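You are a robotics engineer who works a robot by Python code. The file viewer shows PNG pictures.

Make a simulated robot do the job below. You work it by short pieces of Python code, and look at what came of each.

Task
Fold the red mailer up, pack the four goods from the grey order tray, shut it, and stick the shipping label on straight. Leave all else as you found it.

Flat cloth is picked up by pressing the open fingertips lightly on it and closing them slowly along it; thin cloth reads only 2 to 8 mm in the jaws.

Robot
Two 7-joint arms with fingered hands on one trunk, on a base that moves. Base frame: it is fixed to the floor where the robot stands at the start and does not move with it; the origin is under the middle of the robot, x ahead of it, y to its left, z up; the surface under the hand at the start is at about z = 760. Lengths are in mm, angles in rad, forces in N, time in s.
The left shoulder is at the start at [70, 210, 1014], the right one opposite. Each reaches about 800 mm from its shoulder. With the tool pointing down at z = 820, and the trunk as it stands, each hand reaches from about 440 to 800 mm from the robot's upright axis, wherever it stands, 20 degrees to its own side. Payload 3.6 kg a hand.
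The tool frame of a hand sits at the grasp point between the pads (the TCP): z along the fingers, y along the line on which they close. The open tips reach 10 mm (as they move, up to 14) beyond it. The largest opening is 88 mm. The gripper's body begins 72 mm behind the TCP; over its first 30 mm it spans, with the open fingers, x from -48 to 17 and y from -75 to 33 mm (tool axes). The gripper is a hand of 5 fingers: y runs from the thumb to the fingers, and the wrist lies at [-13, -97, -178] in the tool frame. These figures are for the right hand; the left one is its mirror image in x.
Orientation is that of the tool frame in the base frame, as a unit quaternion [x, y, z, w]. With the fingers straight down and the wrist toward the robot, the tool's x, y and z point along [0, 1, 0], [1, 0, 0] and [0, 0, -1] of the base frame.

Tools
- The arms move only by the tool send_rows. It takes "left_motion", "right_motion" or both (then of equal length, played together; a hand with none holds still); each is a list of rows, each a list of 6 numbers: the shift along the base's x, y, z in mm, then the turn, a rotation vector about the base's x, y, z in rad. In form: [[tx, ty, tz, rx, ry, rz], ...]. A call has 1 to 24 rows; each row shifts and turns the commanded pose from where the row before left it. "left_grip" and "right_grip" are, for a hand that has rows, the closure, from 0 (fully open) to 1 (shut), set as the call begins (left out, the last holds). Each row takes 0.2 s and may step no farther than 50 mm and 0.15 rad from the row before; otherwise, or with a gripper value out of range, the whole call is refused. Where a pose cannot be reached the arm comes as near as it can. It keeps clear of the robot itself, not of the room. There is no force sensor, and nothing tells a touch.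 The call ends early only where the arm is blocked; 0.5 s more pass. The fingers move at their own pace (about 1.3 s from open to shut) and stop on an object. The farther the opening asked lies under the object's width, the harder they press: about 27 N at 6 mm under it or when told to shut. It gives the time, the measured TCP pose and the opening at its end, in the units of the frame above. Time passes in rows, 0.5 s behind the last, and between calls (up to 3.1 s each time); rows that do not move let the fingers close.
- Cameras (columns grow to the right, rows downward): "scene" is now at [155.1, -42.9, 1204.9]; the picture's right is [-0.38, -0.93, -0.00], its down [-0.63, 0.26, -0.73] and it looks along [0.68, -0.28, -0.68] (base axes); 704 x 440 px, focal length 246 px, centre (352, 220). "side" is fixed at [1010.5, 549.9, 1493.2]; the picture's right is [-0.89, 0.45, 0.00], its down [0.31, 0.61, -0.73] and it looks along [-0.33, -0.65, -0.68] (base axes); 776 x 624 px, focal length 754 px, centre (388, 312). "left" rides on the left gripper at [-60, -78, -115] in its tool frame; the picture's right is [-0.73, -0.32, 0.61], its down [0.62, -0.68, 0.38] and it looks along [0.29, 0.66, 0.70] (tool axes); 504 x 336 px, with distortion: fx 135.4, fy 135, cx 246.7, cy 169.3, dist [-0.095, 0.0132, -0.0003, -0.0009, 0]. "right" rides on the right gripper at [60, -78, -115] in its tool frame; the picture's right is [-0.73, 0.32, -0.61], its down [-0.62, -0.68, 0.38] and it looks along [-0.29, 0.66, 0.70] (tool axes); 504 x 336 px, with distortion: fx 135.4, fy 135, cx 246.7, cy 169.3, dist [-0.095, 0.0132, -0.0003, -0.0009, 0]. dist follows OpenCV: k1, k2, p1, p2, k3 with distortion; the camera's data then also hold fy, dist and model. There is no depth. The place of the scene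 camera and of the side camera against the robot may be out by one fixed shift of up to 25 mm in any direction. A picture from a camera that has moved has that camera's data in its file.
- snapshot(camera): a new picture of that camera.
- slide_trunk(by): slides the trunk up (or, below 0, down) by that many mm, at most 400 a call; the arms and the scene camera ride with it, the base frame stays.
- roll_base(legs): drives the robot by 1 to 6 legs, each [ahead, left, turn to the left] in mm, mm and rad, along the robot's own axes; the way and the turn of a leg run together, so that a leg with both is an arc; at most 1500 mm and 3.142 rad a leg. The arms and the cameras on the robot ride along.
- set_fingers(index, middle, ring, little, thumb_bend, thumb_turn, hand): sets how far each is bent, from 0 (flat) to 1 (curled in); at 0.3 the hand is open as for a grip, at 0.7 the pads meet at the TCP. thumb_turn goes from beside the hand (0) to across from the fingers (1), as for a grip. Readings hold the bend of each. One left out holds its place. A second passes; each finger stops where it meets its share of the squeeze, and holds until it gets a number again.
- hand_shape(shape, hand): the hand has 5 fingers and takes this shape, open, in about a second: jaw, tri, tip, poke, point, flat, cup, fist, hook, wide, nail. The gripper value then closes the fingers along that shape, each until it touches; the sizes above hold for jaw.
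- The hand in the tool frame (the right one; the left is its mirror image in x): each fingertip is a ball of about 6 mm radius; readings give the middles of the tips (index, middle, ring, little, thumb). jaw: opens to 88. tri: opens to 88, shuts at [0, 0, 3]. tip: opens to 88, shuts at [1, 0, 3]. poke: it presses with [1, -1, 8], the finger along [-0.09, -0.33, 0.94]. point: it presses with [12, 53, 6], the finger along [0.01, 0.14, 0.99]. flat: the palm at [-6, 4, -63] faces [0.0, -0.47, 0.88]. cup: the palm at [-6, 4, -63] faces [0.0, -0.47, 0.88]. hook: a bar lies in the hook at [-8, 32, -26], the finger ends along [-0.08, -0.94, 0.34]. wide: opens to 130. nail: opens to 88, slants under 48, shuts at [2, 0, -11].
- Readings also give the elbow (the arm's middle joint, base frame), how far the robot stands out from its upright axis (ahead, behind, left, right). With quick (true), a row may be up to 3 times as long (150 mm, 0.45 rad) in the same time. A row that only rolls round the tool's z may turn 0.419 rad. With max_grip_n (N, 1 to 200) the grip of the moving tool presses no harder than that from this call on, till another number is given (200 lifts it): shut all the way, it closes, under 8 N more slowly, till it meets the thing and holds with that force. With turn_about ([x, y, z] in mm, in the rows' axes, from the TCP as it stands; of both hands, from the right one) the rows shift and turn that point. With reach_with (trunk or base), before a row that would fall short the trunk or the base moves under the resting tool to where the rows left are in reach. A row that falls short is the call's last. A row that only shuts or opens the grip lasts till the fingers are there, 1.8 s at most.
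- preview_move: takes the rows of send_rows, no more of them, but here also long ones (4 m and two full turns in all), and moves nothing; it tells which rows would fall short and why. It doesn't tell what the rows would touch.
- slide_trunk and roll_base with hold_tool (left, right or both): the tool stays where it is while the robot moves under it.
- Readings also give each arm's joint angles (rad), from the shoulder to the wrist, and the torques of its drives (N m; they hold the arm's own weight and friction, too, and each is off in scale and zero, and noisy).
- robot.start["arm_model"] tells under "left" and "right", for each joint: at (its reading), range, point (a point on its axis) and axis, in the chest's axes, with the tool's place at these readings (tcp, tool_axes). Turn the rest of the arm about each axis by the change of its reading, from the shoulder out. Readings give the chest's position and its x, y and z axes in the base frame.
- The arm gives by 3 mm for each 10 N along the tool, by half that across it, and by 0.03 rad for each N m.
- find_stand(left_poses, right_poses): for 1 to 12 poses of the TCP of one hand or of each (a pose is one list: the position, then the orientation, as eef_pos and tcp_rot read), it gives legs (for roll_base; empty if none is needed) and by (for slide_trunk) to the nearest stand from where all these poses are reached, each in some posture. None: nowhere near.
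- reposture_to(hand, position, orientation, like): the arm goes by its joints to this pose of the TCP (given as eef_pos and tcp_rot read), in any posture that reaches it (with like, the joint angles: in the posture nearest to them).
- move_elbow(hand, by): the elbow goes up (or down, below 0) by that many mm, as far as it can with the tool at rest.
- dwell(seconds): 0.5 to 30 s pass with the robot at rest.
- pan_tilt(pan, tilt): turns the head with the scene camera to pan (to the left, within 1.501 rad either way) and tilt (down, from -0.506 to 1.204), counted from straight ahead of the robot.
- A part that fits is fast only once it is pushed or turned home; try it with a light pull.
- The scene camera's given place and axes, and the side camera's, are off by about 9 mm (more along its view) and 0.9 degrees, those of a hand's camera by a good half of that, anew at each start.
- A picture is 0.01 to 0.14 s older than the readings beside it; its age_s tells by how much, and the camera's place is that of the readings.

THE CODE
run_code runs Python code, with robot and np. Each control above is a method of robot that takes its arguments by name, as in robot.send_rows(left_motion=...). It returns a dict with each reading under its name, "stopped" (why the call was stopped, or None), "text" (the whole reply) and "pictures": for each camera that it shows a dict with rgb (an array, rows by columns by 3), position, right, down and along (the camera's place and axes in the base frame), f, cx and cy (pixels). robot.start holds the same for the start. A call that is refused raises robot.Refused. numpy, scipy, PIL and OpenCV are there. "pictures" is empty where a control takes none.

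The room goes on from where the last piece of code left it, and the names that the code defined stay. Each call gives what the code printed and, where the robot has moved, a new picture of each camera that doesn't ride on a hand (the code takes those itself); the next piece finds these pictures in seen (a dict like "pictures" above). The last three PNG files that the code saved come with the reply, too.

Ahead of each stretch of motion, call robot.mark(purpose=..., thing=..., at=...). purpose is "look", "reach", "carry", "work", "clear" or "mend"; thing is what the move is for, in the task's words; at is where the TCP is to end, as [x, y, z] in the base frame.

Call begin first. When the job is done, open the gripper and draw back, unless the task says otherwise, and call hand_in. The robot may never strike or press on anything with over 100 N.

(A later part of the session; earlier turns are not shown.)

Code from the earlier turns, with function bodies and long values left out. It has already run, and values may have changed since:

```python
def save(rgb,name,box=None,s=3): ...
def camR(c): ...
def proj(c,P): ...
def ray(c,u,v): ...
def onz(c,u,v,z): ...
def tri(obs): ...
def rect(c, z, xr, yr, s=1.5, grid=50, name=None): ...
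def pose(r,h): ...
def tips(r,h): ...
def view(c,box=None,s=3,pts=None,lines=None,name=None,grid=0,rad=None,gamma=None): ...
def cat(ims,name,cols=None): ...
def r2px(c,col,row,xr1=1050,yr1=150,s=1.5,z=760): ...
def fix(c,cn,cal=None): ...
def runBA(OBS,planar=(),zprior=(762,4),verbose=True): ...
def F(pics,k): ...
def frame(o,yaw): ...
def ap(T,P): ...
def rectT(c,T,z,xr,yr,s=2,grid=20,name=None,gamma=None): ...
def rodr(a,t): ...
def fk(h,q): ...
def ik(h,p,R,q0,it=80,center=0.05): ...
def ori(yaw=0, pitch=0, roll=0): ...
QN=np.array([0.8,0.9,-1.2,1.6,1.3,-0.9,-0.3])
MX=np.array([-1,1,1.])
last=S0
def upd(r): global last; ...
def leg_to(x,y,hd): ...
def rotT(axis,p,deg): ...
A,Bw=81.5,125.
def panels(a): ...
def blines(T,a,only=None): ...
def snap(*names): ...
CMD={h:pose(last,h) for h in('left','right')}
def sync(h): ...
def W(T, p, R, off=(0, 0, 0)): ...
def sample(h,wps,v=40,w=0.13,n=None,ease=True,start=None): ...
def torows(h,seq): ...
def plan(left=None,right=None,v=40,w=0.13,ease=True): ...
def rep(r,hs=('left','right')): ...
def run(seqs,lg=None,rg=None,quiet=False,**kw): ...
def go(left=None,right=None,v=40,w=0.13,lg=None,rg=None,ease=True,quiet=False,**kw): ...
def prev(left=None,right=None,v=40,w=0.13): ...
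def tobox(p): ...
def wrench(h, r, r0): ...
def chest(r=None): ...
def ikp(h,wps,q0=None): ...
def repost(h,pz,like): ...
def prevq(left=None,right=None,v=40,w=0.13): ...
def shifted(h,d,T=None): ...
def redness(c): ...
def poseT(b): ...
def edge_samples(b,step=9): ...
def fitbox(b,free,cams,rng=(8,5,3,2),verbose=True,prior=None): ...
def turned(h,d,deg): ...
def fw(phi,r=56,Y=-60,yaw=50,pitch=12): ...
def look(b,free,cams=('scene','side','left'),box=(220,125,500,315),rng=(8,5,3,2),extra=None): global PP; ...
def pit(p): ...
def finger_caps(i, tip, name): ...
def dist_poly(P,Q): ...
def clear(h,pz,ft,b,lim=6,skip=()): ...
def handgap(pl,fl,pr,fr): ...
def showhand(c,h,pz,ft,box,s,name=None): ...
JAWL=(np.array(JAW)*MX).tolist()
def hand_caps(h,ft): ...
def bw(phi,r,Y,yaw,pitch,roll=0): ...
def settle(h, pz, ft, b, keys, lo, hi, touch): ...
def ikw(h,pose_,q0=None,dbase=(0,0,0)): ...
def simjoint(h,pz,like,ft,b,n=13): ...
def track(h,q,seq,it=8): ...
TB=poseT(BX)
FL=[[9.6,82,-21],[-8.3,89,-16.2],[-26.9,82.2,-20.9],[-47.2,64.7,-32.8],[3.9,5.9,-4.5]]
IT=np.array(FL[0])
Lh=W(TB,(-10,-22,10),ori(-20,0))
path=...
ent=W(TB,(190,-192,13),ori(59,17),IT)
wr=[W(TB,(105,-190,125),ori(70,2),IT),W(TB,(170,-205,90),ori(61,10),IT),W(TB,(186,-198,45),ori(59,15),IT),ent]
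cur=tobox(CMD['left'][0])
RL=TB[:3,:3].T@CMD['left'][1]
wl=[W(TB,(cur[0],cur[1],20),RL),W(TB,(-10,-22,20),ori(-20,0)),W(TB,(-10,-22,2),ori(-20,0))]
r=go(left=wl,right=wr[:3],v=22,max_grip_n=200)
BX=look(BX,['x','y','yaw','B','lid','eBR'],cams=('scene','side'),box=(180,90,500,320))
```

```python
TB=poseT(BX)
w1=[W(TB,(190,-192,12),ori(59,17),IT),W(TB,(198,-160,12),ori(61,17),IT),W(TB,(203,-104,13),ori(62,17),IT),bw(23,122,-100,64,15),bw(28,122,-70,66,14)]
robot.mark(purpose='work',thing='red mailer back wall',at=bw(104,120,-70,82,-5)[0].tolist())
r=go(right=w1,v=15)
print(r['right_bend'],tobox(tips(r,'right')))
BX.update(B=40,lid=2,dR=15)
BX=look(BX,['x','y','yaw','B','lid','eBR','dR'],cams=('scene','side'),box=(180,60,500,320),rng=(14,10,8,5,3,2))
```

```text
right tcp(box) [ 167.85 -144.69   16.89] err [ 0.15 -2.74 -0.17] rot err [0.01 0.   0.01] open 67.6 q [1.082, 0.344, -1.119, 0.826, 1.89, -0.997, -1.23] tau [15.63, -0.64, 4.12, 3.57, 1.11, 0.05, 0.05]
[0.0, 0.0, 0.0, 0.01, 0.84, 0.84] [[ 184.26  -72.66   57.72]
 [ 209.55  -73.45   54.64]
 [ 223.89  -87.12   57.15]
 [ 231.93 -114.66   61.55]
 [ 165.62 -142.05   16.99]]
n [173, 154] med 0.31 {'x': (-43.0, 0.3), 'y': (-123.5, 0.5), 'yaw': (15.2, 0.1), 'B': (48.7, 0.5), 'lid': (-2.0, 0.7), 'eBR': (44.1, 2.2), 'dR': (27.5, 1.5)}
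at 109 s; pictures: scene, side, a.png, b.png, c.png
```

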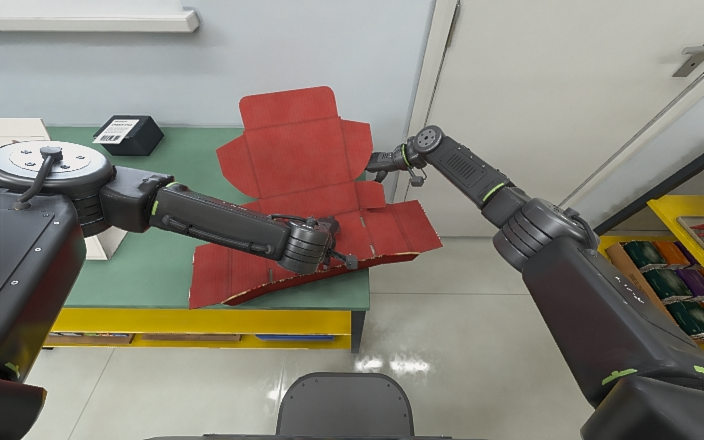

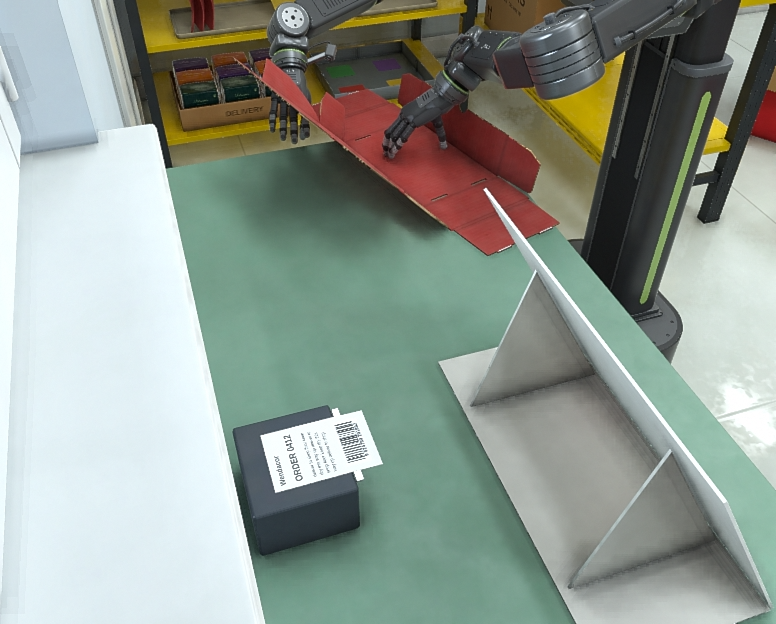

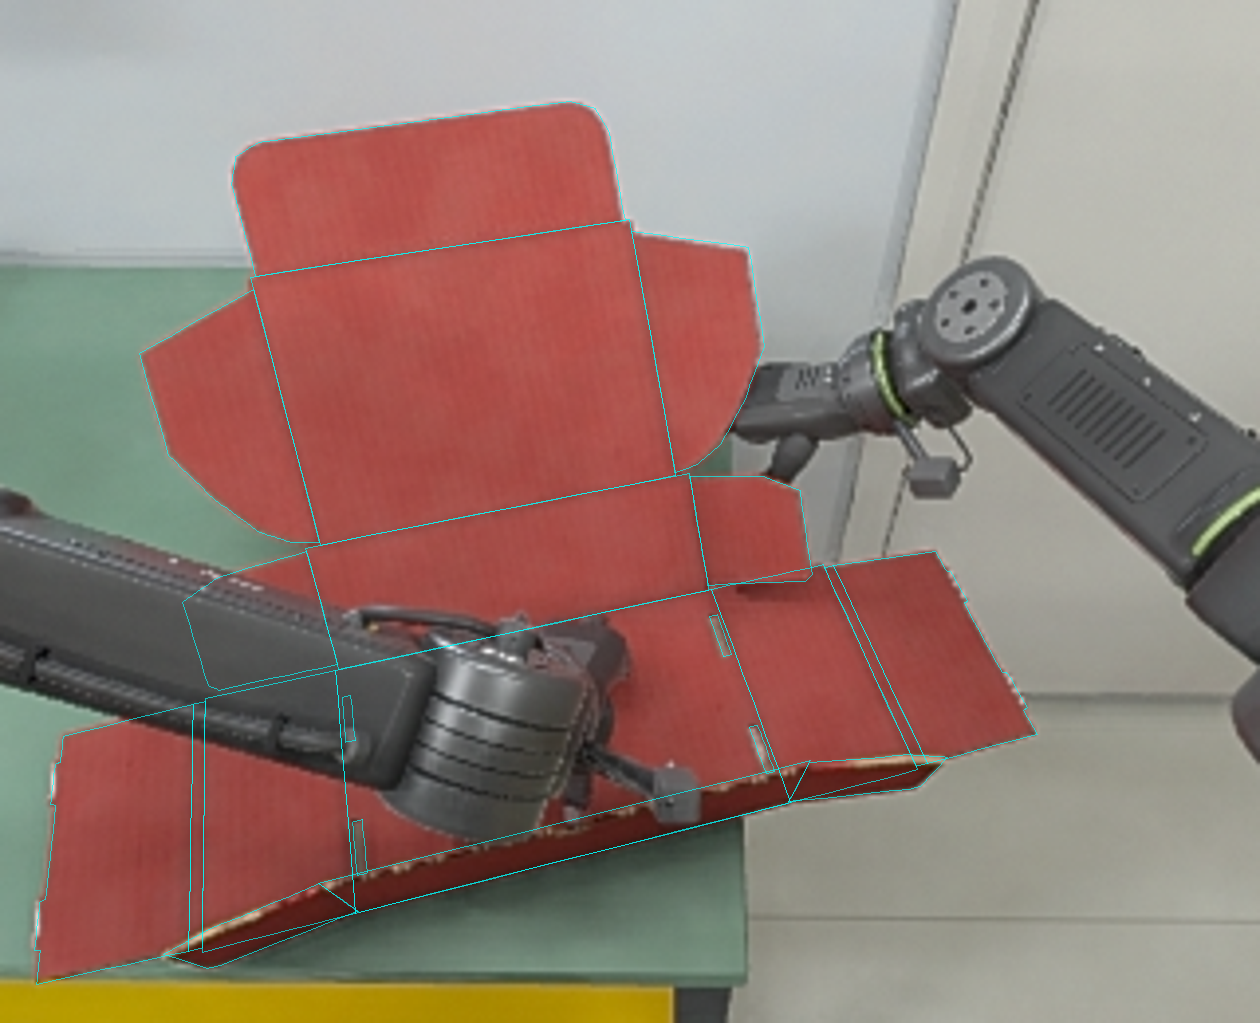

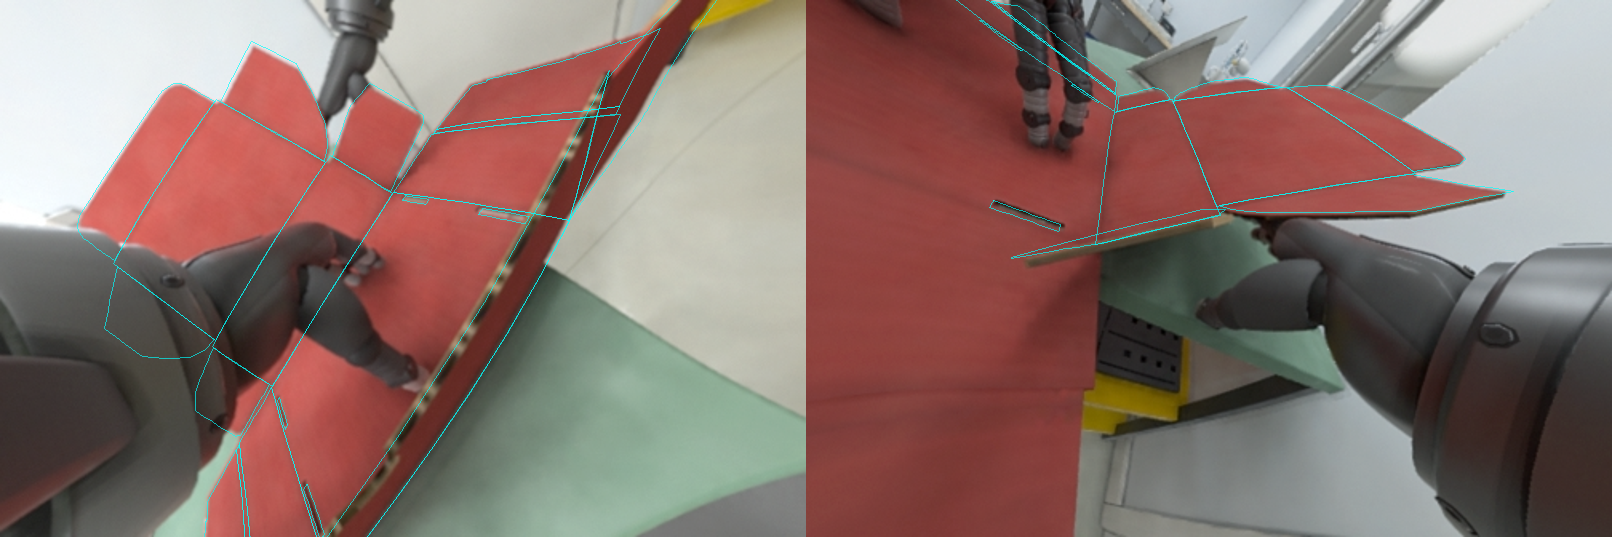

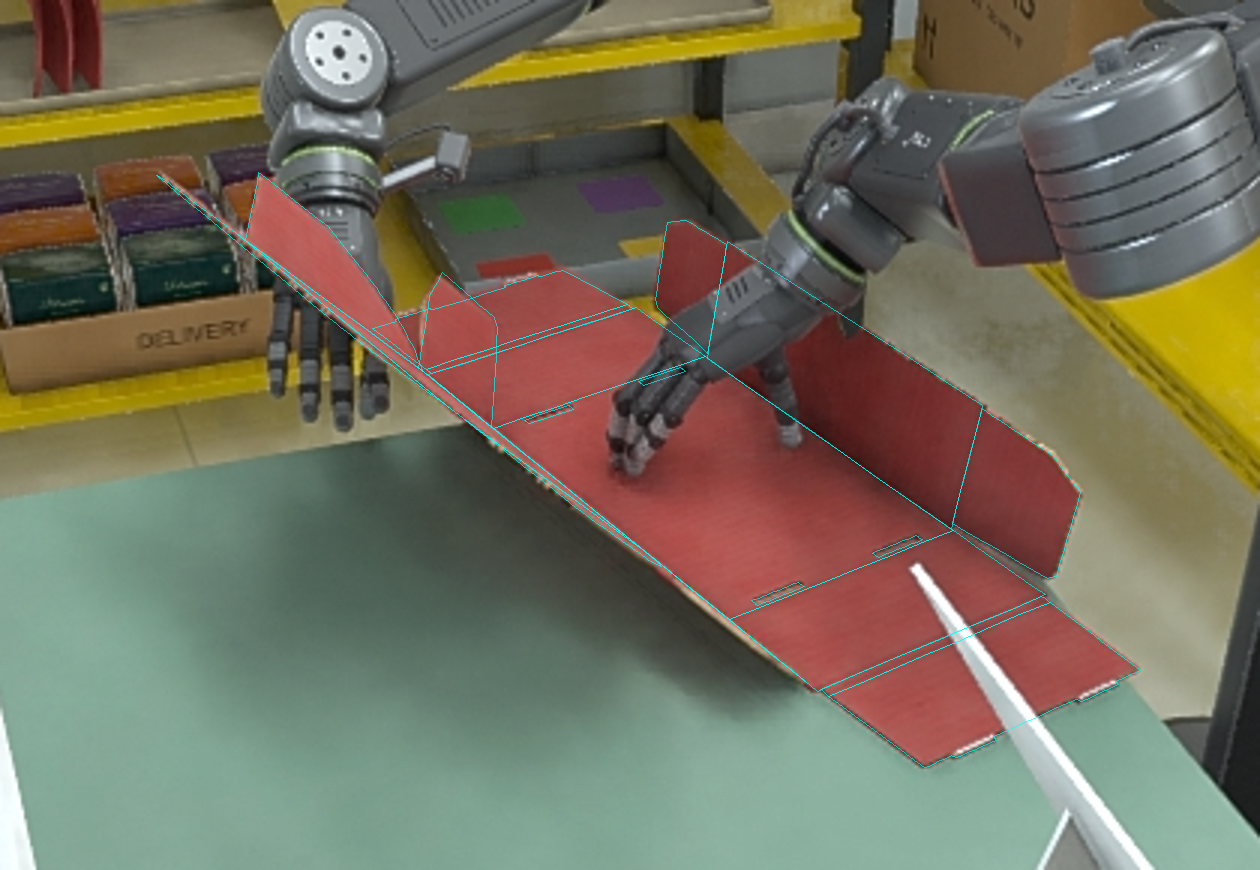

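```python
TB=poseT(BX)
def polarB(h='right',off=None):
    p=tobox(CMD[h][0]+CMD[h][1]@(IT if off is None else off)); R=TB[:3,:3].T@CMD[h][1]; y=R[:,1]
    return dict(phi=np.degrees(np.arctan2(p[2],p[0]-A)),r=np.hypot(p[2],p[0]-A),Y=p[1],yaw=np.degrees(np.arctan2(y[1],y[0])),pitch=np.degrees(np.arcsin(y[2])))
print(polarB())
w2=[bw(40,118,-84,63,11),bw(52,119,-82,67,8),bw(64,120,-80,71,4),bw(76,121,-78,74,1)]
for pz in w2:
    b=dict(BX,lid=3); th,k,n=settle('right',pz,FL,b,'B',12,175,['B','lid']); b['B']=th; a,_,n2=settle('right',pz,FL,b,'dR',0,100,['dR'])
    print(th,k,n,a,n2,clear('right',pz,FL,dict(b,dR=a),skip=('B','lid','dR')),ikw('right',pz)[1:4])
print(prevq(right=w2))
r=go(right=w2,v=12)
rep(r,['left']); print(r['right_bend'],r['left_bend'])
BX.update(B=85,lid=3,dR=25)
BX=look(BX,['x','y','yaw','B','lid','eBR','dR'],cams=('scene','side'),box=(160,60,500,330),rng=(14,10,8,5,3,2))
```

```text
{'phi': np.float64(30.7267480783324), 'r': np.float64(112.09741098581353), 'Y': np.float64(-93.32571010879269), 'yaw': np.float64(60.39456199061979), 'pitch': np.float64(14.000000000000004)}
55.0 lid index 35.0 palm  (np.float64(3.410605131648481e-13), np.float64(1.687894787084956e-16), np.float64(0.3521236715014888))
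66.0 lid index 32.0 palm  (np.float64(1.9691137908567693e-13), np.float64(4.687799587988583e-16), np.float64(0.31239874776523147))
76.0 lid index 28.0 palm  (np.float64(2.2737367544323206e-13), np.float64(1.0726951546068971e-15), np.float64(0.27945865682410687))
86.0 lid index 21.0 palm  (np.float64(2.21980646867526e-13), np.float64(6.705699268517158e-16), np.float64(0.2687815828282407))
4 rows: every row is in reach
right tcp(box) [  98.09 -160.91   95.49] err [ 0.59 -1.81  0.51] rot err [0.   0.   0.01] open 88.2 q [1.267, 0.469, -1.257, 1.173, 1.799, -1.229, -0.998] tau [14.23, 1.72, 4.79, 0.91, 0.51, 0.09, 0.02]
left tcp(box) [-13.03 -26.84  10.39] err [ 2.56 -1.27  8.39] rot err [-0.01 -0.03 -0.  ] open 79.7 q [1.454, 0.482, -2.009, 2.1, 0.499, -1.269, 1.773] tau [2.95, -0.41, -0.99, 2.29, 2.69, 0.41, -0.07]
[0.0, 0.0, 0.0, 0.01, 0.37, 0.88] [0.3, 0.3, 0.3, 0.3, 0.38, 0.97]
n [159, 96] med 0.35 {'x': (-44.6, 0.3), 'y': (-123.6, 0.5), 'yaw': (14.9, 0.1), 'B': (81.0, 1.2), 'lid': (7.1, 1.5), 'eBR': (50.7, 3.3), 'dR': (21.0, 1.3)}
at 112 s; pictures: scene, side, a.png, b.png, c.png
```

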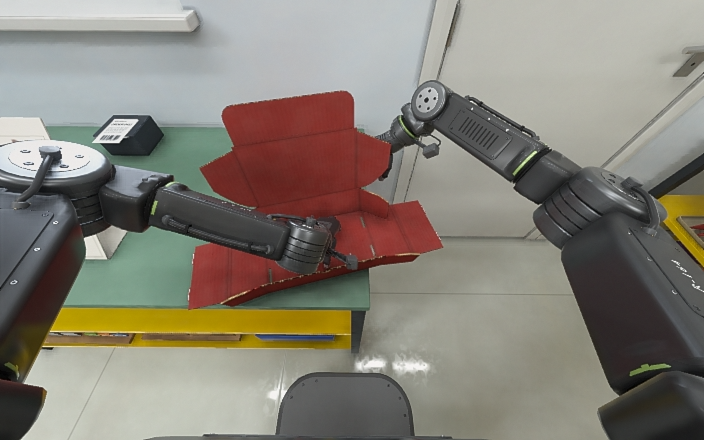

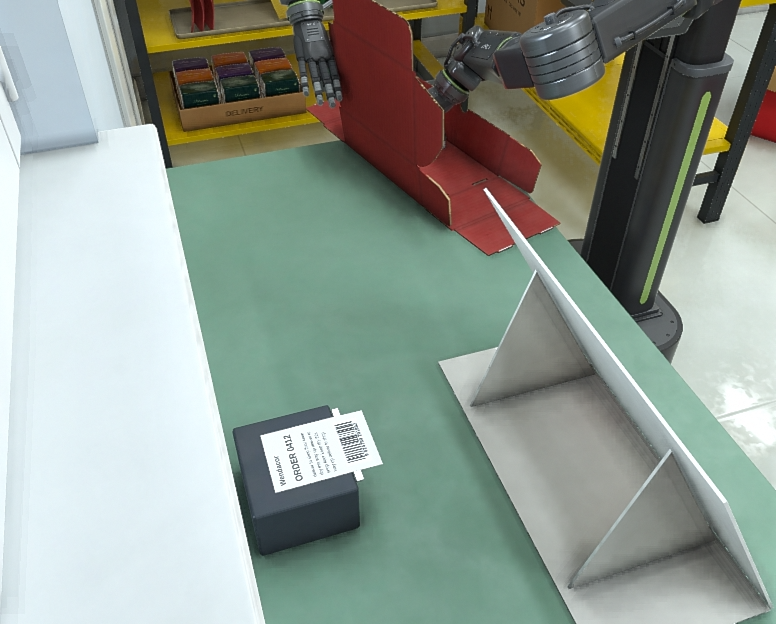

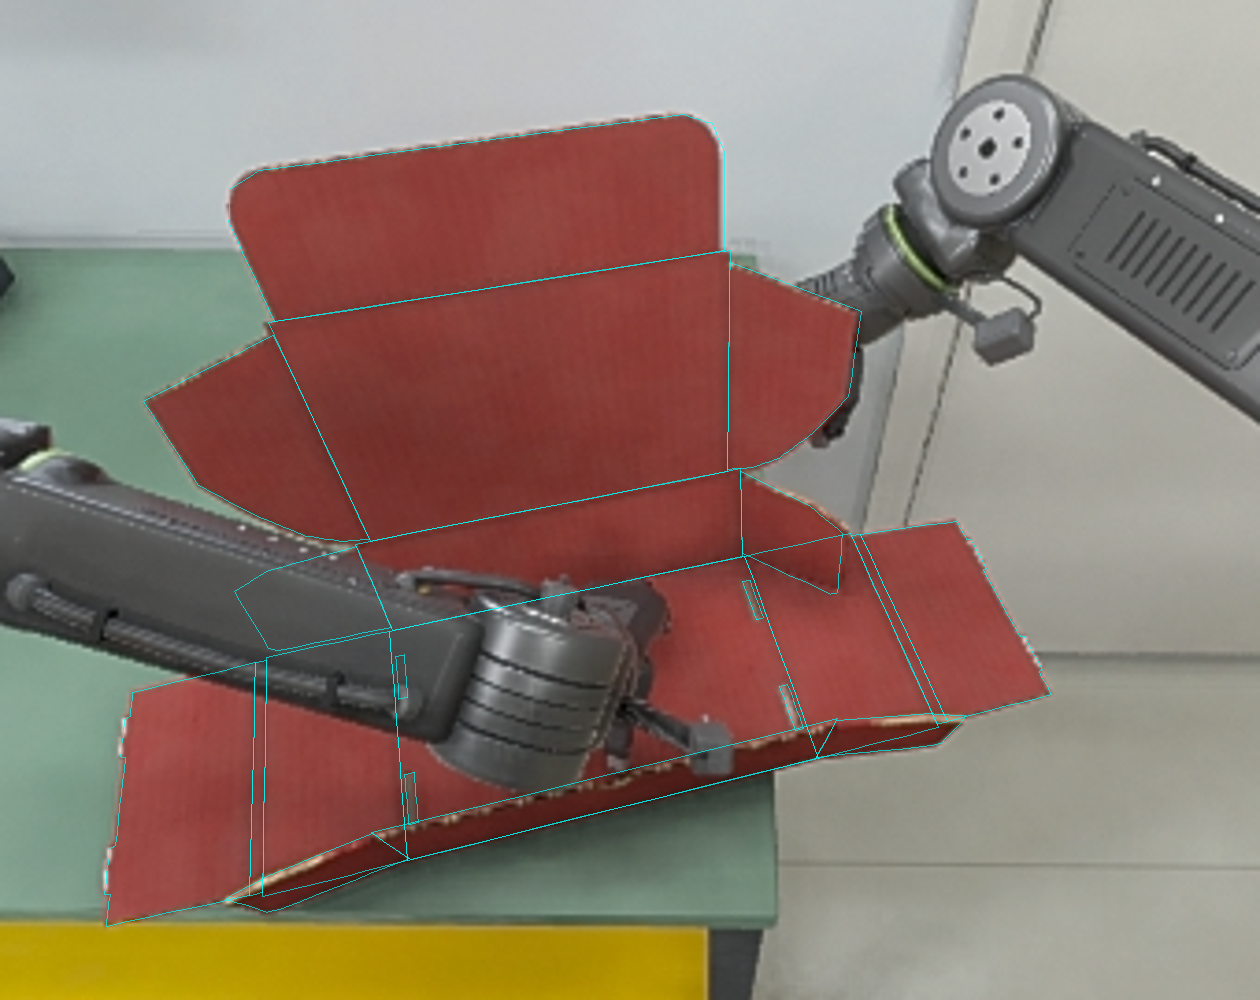

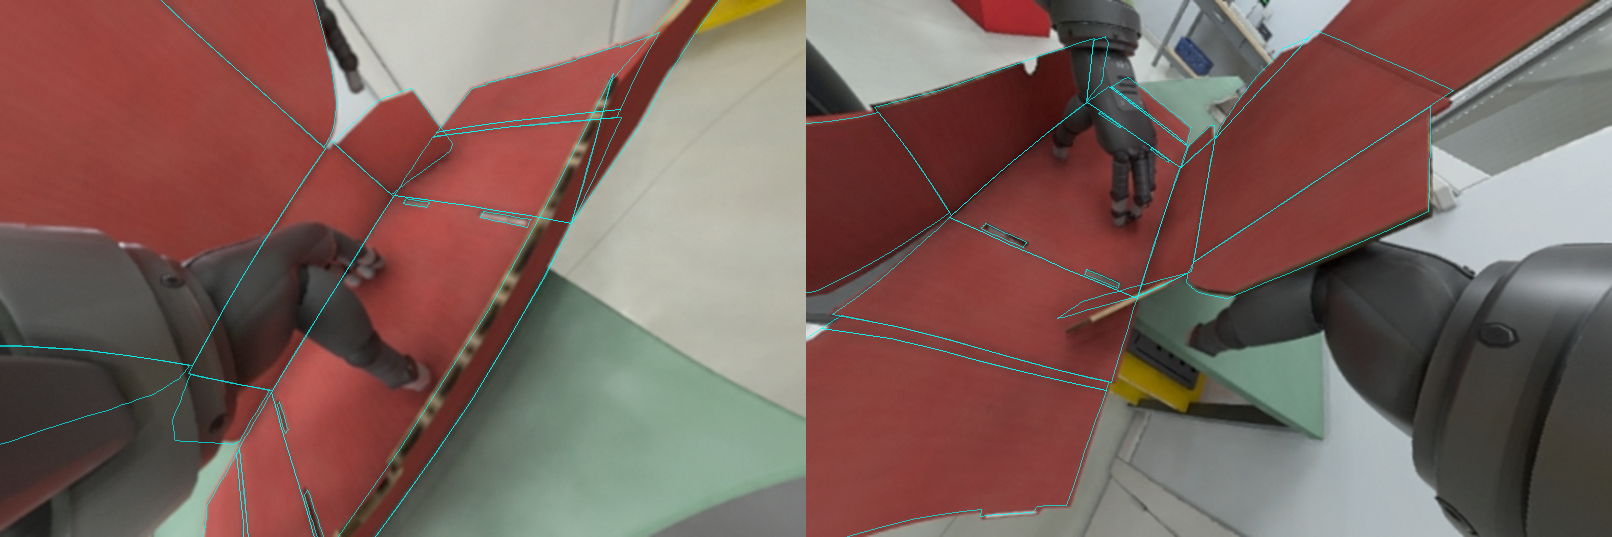

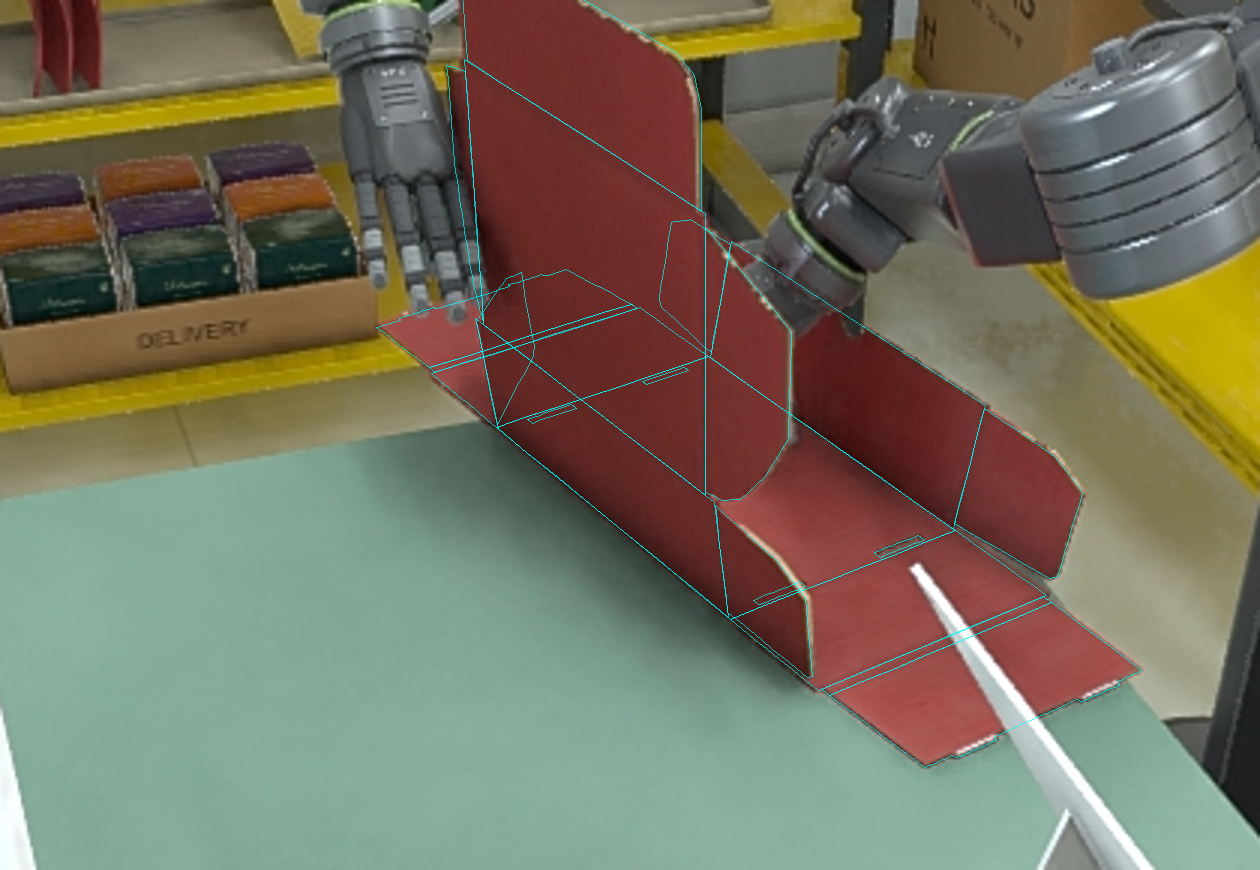

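```python
TB=poseT(BX); print(last['right_fingertips']); FL=last['right_fingertips']
Lnow=pose(last,'left')
w3=[bw(86,121,-72,76,-2),bw(96,120,-64,77,-6),bw(102,119,-60,77,-8),bw(112,113,-60,76,-12),bw(122,106,-60,75,-16),bw(132,99,-60,74,-20)]
for pz in w3:
    b=dict(BX,lid=12); th,k,n=settle('right',pz,FL,b,'B',12,175,['B','lid']); b['B']=th; a,_,n2=settle('right',pz,FL,b,'dR',0,100,['dR'])
    print(th,k,n,a,n2,'|',clear('right',pz,FL,dict(b,dR=a),skip=('B','lid','dR')),'| left',clear('left',Lnow,last['left_fingertips'],b,lim=20,skip=('base',)),np.round(ikw('right',pz)[1:4],2))
print(prevq(right=w3))
c0=tobox(CMD['left'][0]); RL=TB[:3,:3].T@CMD['left'][1]; print(c0)
wl=[W(TB,(c0[0],c0[1]+3,30),RL),W(TB,(c0[0]-6,c0[1]+25,92),ori(-28,0)),W(TB,(-95,60,108),ori(-30,0)),W(TB,(-170,130,115),ori(-35,0))]
for pz in sample('left',wl,v=20): print(np.round(tobox(pz[0])),clear('left',pz,JAWL,dict(BX,B=102,lid=12),lim=20),'//',clear('left',pz,JAWL,dict(BX,B=135,lid=15),lim=20))
print(prevq(left=wl))
```

```text
[[4.7, 81.6, -22.4], [-9.4, 88.8, -16.3], [-28.4, 82.1, -19.6], [-47.8, 62.9, -29.6], [-0.6, -18.2, 2.7]]
89.0 lid index 21.0 palm |  | left F:thumb 19 | bench:thumb 2 [0.   0.   0.28]
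97.0 lid index 17.0 palm |  | left F:thumb 19 | bench:thumb 2 [0.   0.   0.29]
101.0 lid index 27.0 palm |  | left F:thumb 19 | bench:thumb 2 [0.  0.  0.3]
110.0 lid index 22.0 thumb |  | left F:thumb 19 | B:ring 14 | lid:little 18 | tuck:wristj 19 | bench:thumb 2 [0.   0.   0.31]
121.0 lid index 16.0 thumb |  | left F:thumb 19 | B:little 2 | lid:wristj -22 | tuck:wristj -30 | bench:thumb 2 [0.   0.   0.31]
132.0 lid index 7.0 thumb |  | left F:thumb 19 | B:ring -8 | lid:wrist -31 | tuck:wristj -23 | bench:thumb 2 [0.  0.  0.3]
5 rows: every row is in reach
[-13.86 -25.96   2.  ]
[-14. -25.  12.] base:middle 1 | F:thumb 16 | bench:middle 3 // base:middle 1 | F:thumb 16 | B:middle -9 | lid:palm -16 | tuck:cam -16 | bench:middle 3
[-14. -23.  31.] F:thumb 19 | B:little 19 // F:thumb 19 | B:middle -8 | lid:thumb -12 | tuck:cam -6
[-16. -16.  50.] B:little 16 | lid:ring 15 // B:index -7 | lid:thumb -11 | tuck:cam 9
[-18.  -9.  68.] B:little 17 | lid:ring 9 // B:index 3 | lid:thumb -11
[-19.  -3.  87.] lid:ring 3 // lid:thumb -7
[-31.   8.  94.] F:thumb 18 | lid:little 10 // F:thumb 18 | lid:thumb -9
[-46.  20.  97.] F:thumb 12 // F:thumb 12 | lid:thumb -9 | tuck:thumb 13
[-61.  32. 101.] F:thumb 16 // F:thumb 16 | lid:thumb -10 | tuck:thumb -2
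[-76.  44. 104.]  // lid:thumb -5 | tuck:thumb -8
[-91.  57. 107.]  // lid:index -3 | tuck:thumb -10
[-105.   70.  109.]  // lid:middle -6 | tuck:thumb -11
[-120.   83.  110.]  // lid:middle -7 | tuck:thumb -12
[-134.   97.  112.]  // lid:middle -8 | tuck:thumb -6 | dL:little 10
[-148.  110.  113.]  // lid:middle -8 | tuck:index -6 | dL:little -1
[-163.  123.  114.]  // lid:ring -6 | tuck:index -7 | dL:little -7
[-170.  130.  115.]  // lid:ring 1 | tuck:index -9 | dL:little 0
9 rows: left hand would fall short: row 5, 6, 7, 8, 9 (row 5: joint 4 at its end (1 is at the shoulder); short by 12.0 mm and 0.0 rad; the last pose is in reach with the trunk moved by 200.0 mm; with reach_wi
at 115 s; pictures: scene, side
```

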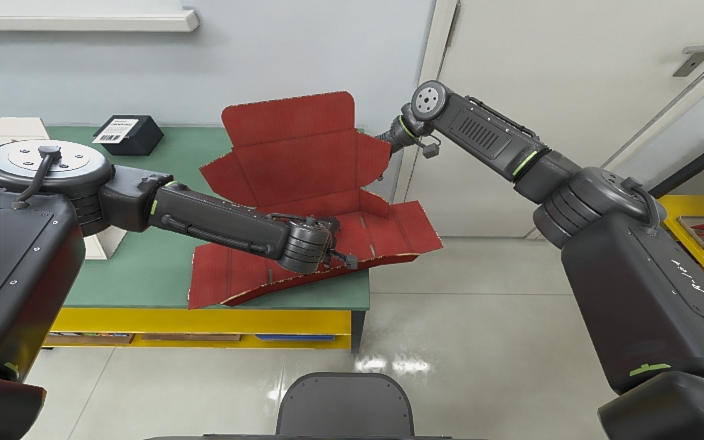

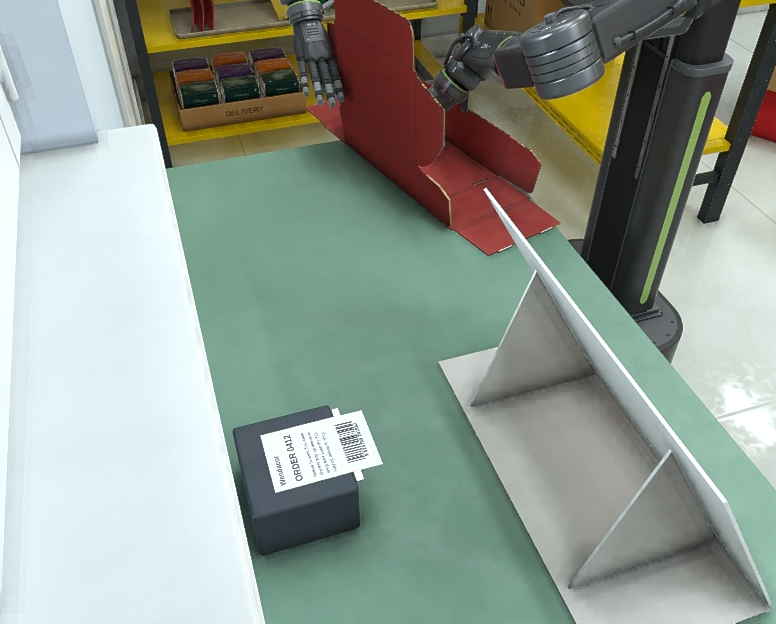

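```python
w3=[bw(86,121,-72,76,-2),bw(96,120,-64,77,-6),bw(103,118,-60,77,-9),bw(109,114,-60,76,-12)]
wl=[W(TB,(c0[0],c0[1]+2,19),RL),W(TB,(c0[0]-2,c0[1]+30,24),RL),W(TB,(c0[0]-2,190,24),ori(-32,0)),W(TB,(-4,255,22),ori(-40,0)),W(TB,(-2,258,4),ori(-40,0))]
for pz in sample('left',wl,v=25): print(np.round(tobox(pz[0])),clear('left',pz,JAWL,dict(BX,B=109,lid=13),lim=12))
print('end',clear('left',wl[-1],JAWL,dict(BX,B=135,lid=18),lim=30))
print(prevq(left=wl))
r=go(right=w3,v=11)
BX.update(B=107,lid=12,dR=25)
BX=look(BX,['x','y','yaw','B','lid','eBR','dR','oR'],cams=('scene','side'),box=(160,60,500,330),rng=(14,10,8,5,3,2))
```

```text
[-14. -25.  14.] base:middle 4 | bench:middle 5
[-15.  -5.  22.] base:middle 12
[-16.  19.  24.] tuck:wristj 12
[-16.  44.  24.] tuck:wristj 11
[-16.  68.  24.] tuck:wristj 12
[-16.  92.  24.] 
[-16. 116.  24.] 
[-16. 141.  24.] 
[-16. 165.  24.] 
[-16. 189.  24.] 
[-12. 213.  23.] 
[ -7. 237.  23.] 
[ -3. 256.  16.] sL:index 9 | iL:middle 5 | bench:middle 7
[ -2. 258.   4.] oL:index 10 | sL:index 3 | iL:middle -6 | bench:middle -5
end eBL:index 16 | oL:index 10 | sL:index 3 | iL:middle -6 | bench:middle -5
9 rows: every row is in reach
right tcp(box) [  34.34 -145.71  107.89] err [ 1.1  -1.32  3.59] rot err [ 0.01 -0.   -0.01] open 85.0 q [1.426, 0.588, -1.504, 1.559, 1.721, -1.192, -0.668] tau [10.08, -1.24, 2.99, 3.3, 1.24, -0.68, -0.18]
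n [128, 99] med 0.36 {'x': (-45.4, 0.4), 'y': (-123.7, 0.7), 'yaw': (14.9, 0.1), 'B': (107.0, 1.3), 'lid': (10.5, 1.7), 'eBR': (46.7, 3.5), 'dR': (19.4, 1.6), 'oR': (-12.1, 0.3)}
at 119 s; pictures: scene, side, a.png, b.png, c.png
```

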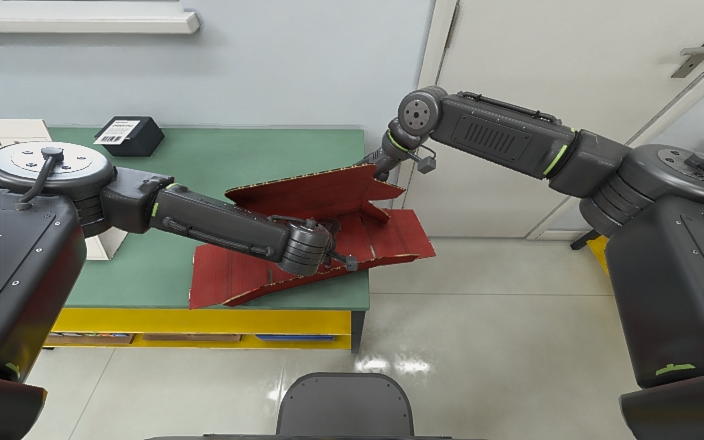

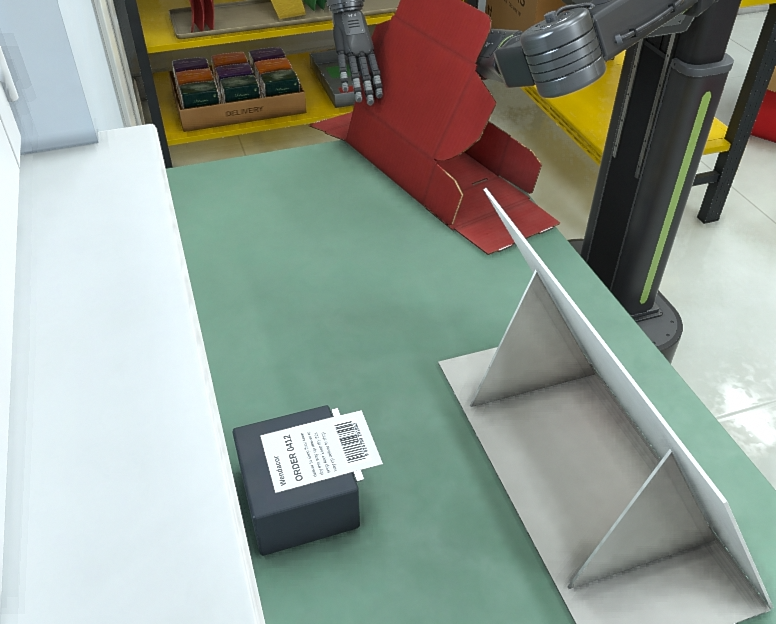

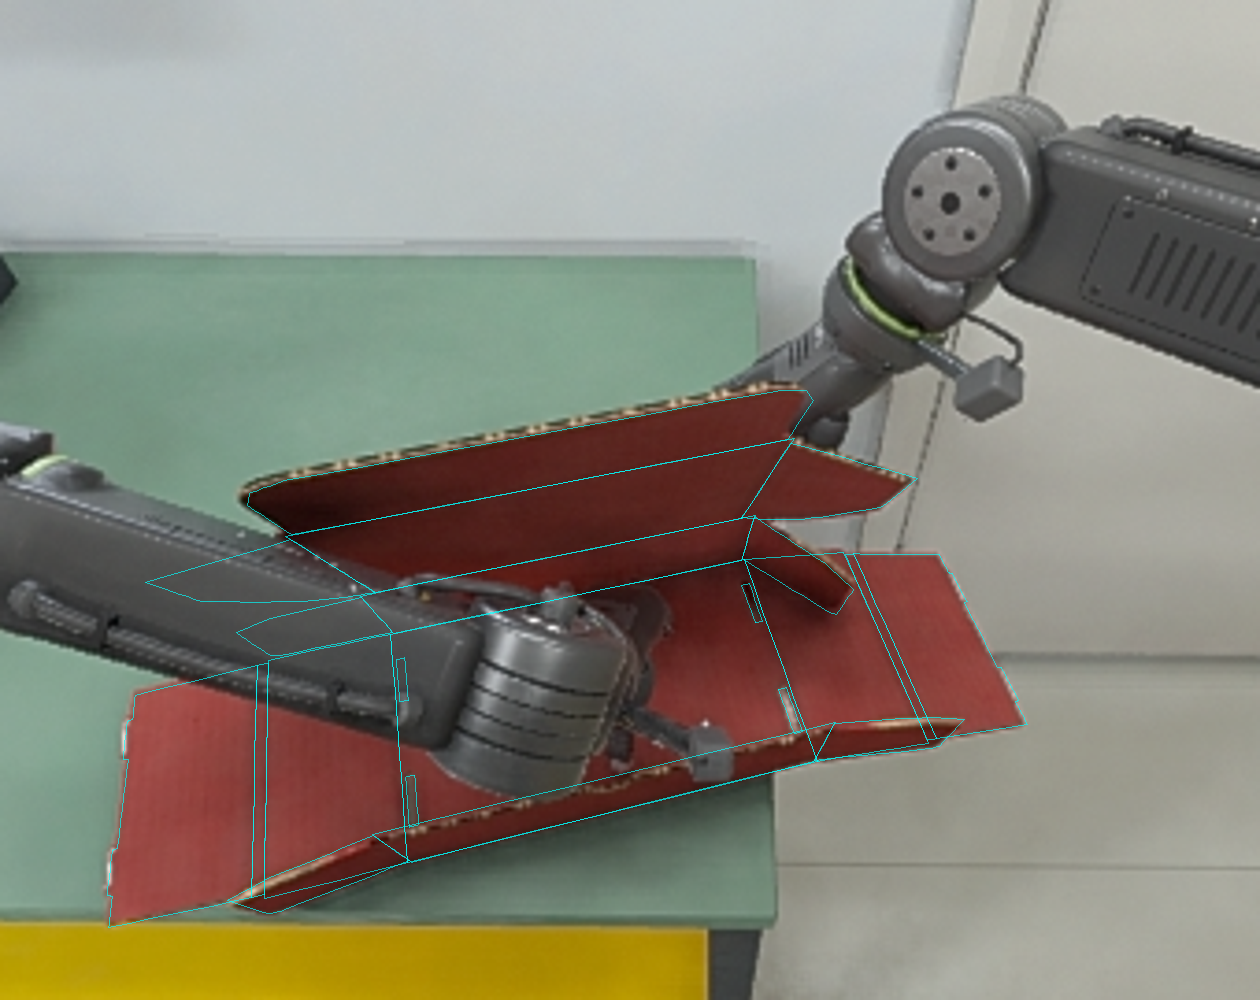

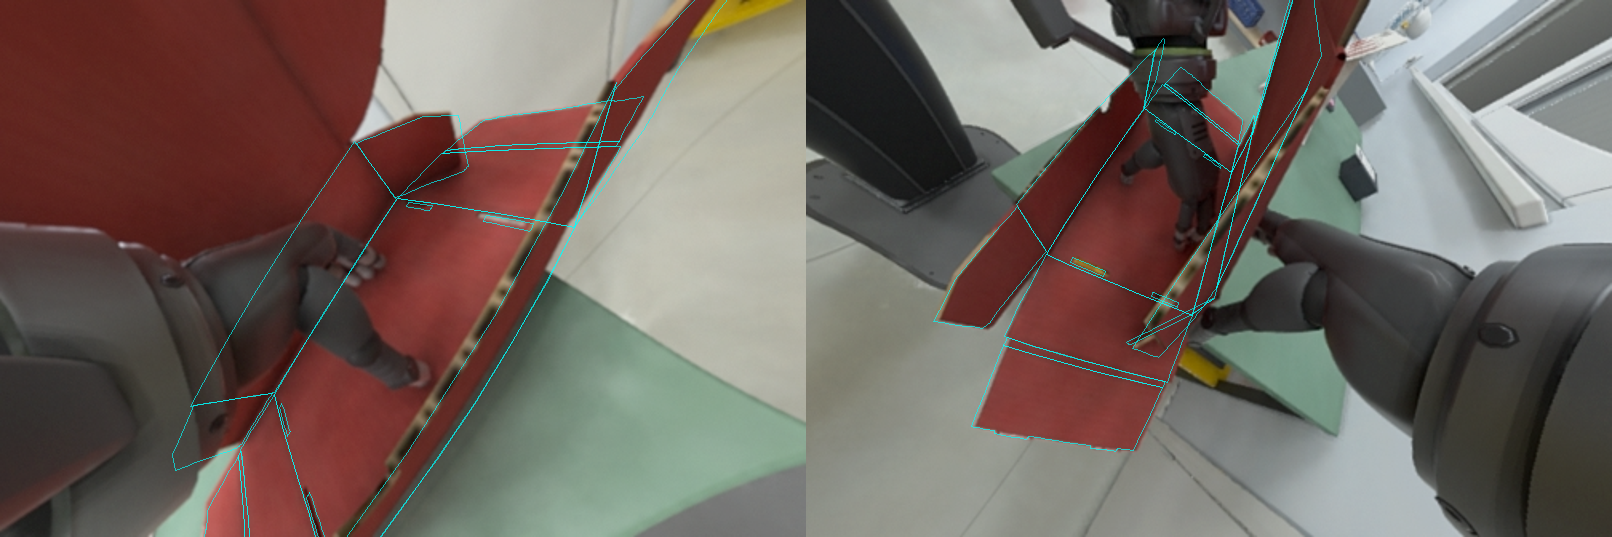

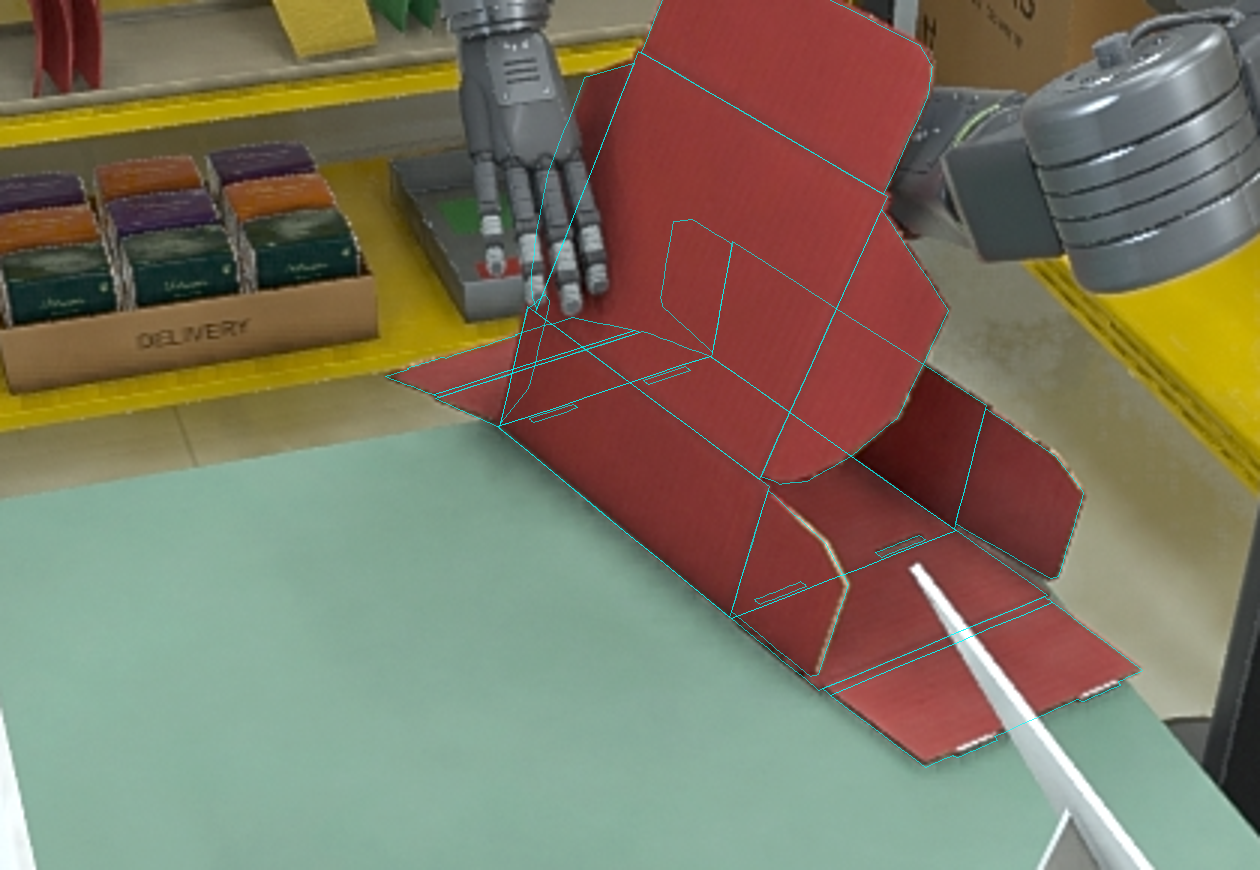

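```python
robot.mark(purpose='reach',thing='red mailer left flap',at=wl[-1][0].tolist())
r=go(left=wl[:1]+[W(TB,(c0[0]-1,c0[1]+10,21),RL)],v=7)
rep(r,['right'])
PP=snap('scene','side'); b=fitbox(BX,['x','y','yaw','B','lid','oR','rx','ry'],[F(PP,'scene'),F(PP,'side')],rng=(14,10,8,5,3,2))
```

```text
left tcp(box) [-14.01 -14.54  22.09] err [0.85 1.42 1.09] rot err [-0.  0.  0.] open 87.8 q [1.473, 0.525, -1.997, 2.147, 0.545, -1.274, 1.749] tau [13.12, 0.33, 6.35, 1.26, -0.48, -0.26, -0.05]
right tcp(box) [  33.27 -144.48  104.69] err [ 0.03 -0.1   0.39] rot err [0. 0. 0.] open 83.8 q [1.429, 0.583, -1.51, 1.564, 1.717, -1.201, -0.67] tau [13.15, 1.4, 5.25, 0.27, 0.28, 0.28, 0.07]
n [154, 94] med 0.3 {'x': (-74.4, 0.3), 'y': (-120.1, 0.5), 'yaw': (4.0, 0.1), 'B': (89.2, 0.9), 'lid': (7.3, 1.1), 'oR': (-1.9, 0.5), 'rx': (-0.0, 0.1), 'ry': (0.8, 0.3)}
at 120 s; pictures: scene, side
```

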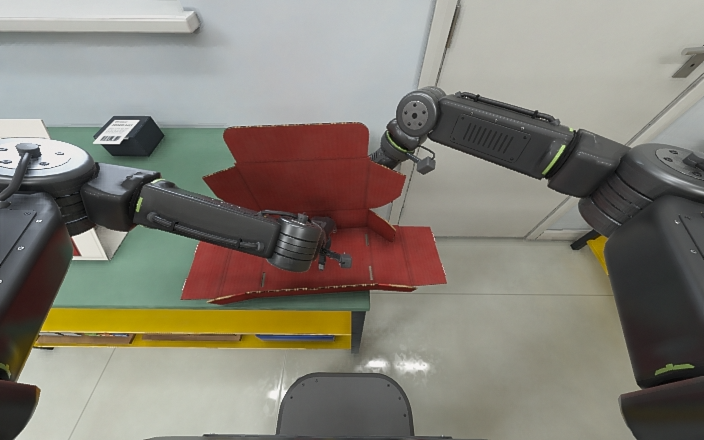

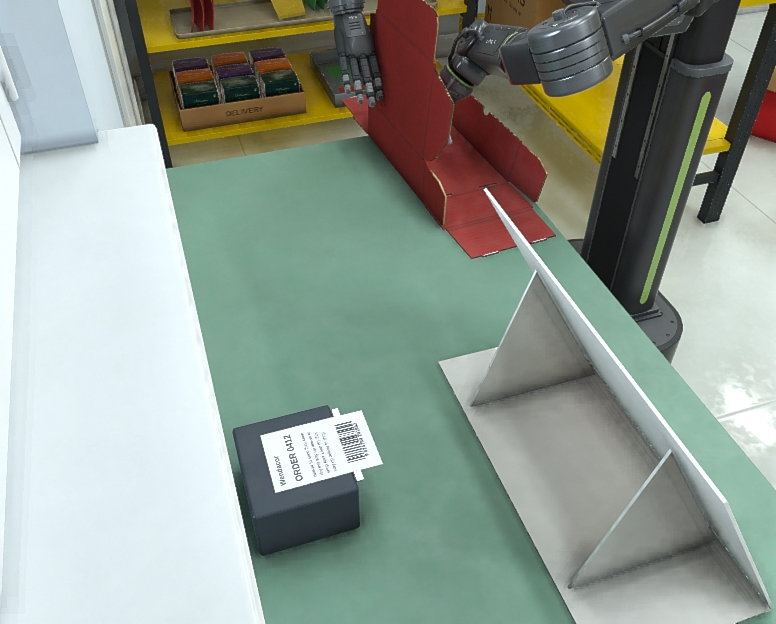

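```python
BX=dict(b,rx=0,ry=0); BX=fitbox(BX,['x','y','yaw','B','lid','oR','dR'],[F(PP,'scene'),F(PP,'side')]); TB=poseT(BX)
sync('left'); FL=last['right_fingertips']; print(FL); IT=np.array(FL[0])
print(polarB(),tobox(tips(last,'left')))
SHUT=[[5,6,3],[-9,6,3],[-23,6,0],[-36,8,-10],[0,-7,3]]; SHUTL=(np.array(SHUT)*MX).tolist()
Lh=W(TB,(-36,-8,11),ori(-15,0))
def state(pz,ft,b):
    b=dict(b)
    # lid rests on the left hand; the wall is where the right hand leaves it
    for th in np.arange(175,40,-1.):
        b['B']=th; N,P,Rr=hand_caps('left',SHUTL); Pb=tobox(Lh[0]+P@Lh[1].T); ld=4
        for ld in np.arange(-50,5,2.):
            pn=panels(dict(b,lid=ld))
            if min((dist_poly(Pb,pn[k])-Rr-1).min() for k in('lid','tuck'))<0: ld-=2; break
        b['lid']=ld; N,P,Rr=hand_caps('right',ft); Pb=tobox(pz[0]+P@pz[1].T); pn=panels(b)
        for k in('B','lid'):
            d=dist_poly(Pb,pn[k])-Rr-1
            if d.min()<0: return b,k,N[d.argmin()]
    return b,None,None
cand=[bw(60,100,-52,80,2),bw(28,88,-42,80,6),bw(50,76,-40,82,4),bw(75,70,-40,85,0),bw(95,68,-40,86,-5),bw(112,68,-40,85,-12),bw(122,68,-40,84,-16),bw(130,68,-40,83,-19)]
for pz in cand:
    b,k,n=state(pz,FL,BX); a,_,n2=settle('right',pz,FL,b,'dR',0,100,['dR'])
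    print(b['B'],b['lid'],k,n,'dR',a,'|',clear('right',pz,FL,dict(b,dR=a),skip=('B','dR'),lim=10),'| left',clear('left',Lh,SHUTL,b,lim=15,skip=('base',)),'|',handgap(Lh,SHUTL,pz,FL),np.round(ikw('right',pz)[1:4],2))
print(prevq(right=cand)); print(prevq(left=[W(TB,(-36,-8,25),ori(-15,0)),Lh]))
```

```text
n [152, 95] med 0.29 {'x': (-74.3, 0.3), 'y': (-120.4, 0.5), 'yaw': (4.0, 0.1), 'B': (89.1, 1.2), 'lid': (6.8, 1.5), 'oR': (-2.2, 0.4), 'dR': (17.4, 1.7)}
[[9.2, 79.6, -19.2], [-9.4, 88.8, -16.3], [-28.4, 82.1, -19.6], [-44.1, 63.8, -30.8], [2.1, -16.1, 3.1]]
{'phi': np.float64(88.34062063794856), 'r': np.float64(106.57213195540001), 'Y': np.float64(-58.51470341893298), 'yaw': np.float64(86.94480877754884), 'pitch': np.float64(-12.000000000000002)} [[ 65.02 -39.56  20.64]
 [ 68.69 -25.64  18.42]
 [ 72.44 -11.84  21.89]
 [ 74.     1.42  38.17]
 [-30.24 -10.48  22.45]]
76.0 4.0 lid palm dR 101.0 | lid:palm -1 | left bench:thumb 2 | middle-index 136 [0.   0.   0.39]
56.0 4.0 lid palm dR 101.0 | lid:palm -1 | eBR:palm 9 | bench:thumb 6 | left bench:thumb 2 | middle-index 150 [0.   0.   0.39]
75.0 4.0 lid palm dR 101.0 | lid:palm -0 | left bench:thumb 2 | middle-index 124 [0.  0.  0.4]
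90.0 4.0 lid palm dR 101.0 | lid:palm -1 | left bench:thumb 2 | middle-index 97 [0.   0.   0.39]
101.0 4.0 B index dR 101.0 | lid:palm -2 | eBR:thumb 6 | left bench:thumb 2 | middle-index 76 [0.   0.   0.39]
118.0 4.0 B index dR 0 | lid:index 3 | eBR:thumb 7 | left bench:thumb 2 | middle-index 58 [0.   0.   0.37]
128.0 -2.0 B index dR 0 | lid:index 5 | eBR:thumb 8 | left lid:wristj 14 | tuck:wristj 3 | bench:thumb 2 | middle-index 48 [0.   0.   0.35]
136.0 -14.0 B index dR 0 | lid:index 5 | left lid:wristj 15 | tuck:wristj 6 | bench:thumb 2 | index-index 39 [0.   0.   0.34]
9 rows: every row is in reach
2 rows: every row is in reach
at 120 s; pictures: scene, side
```

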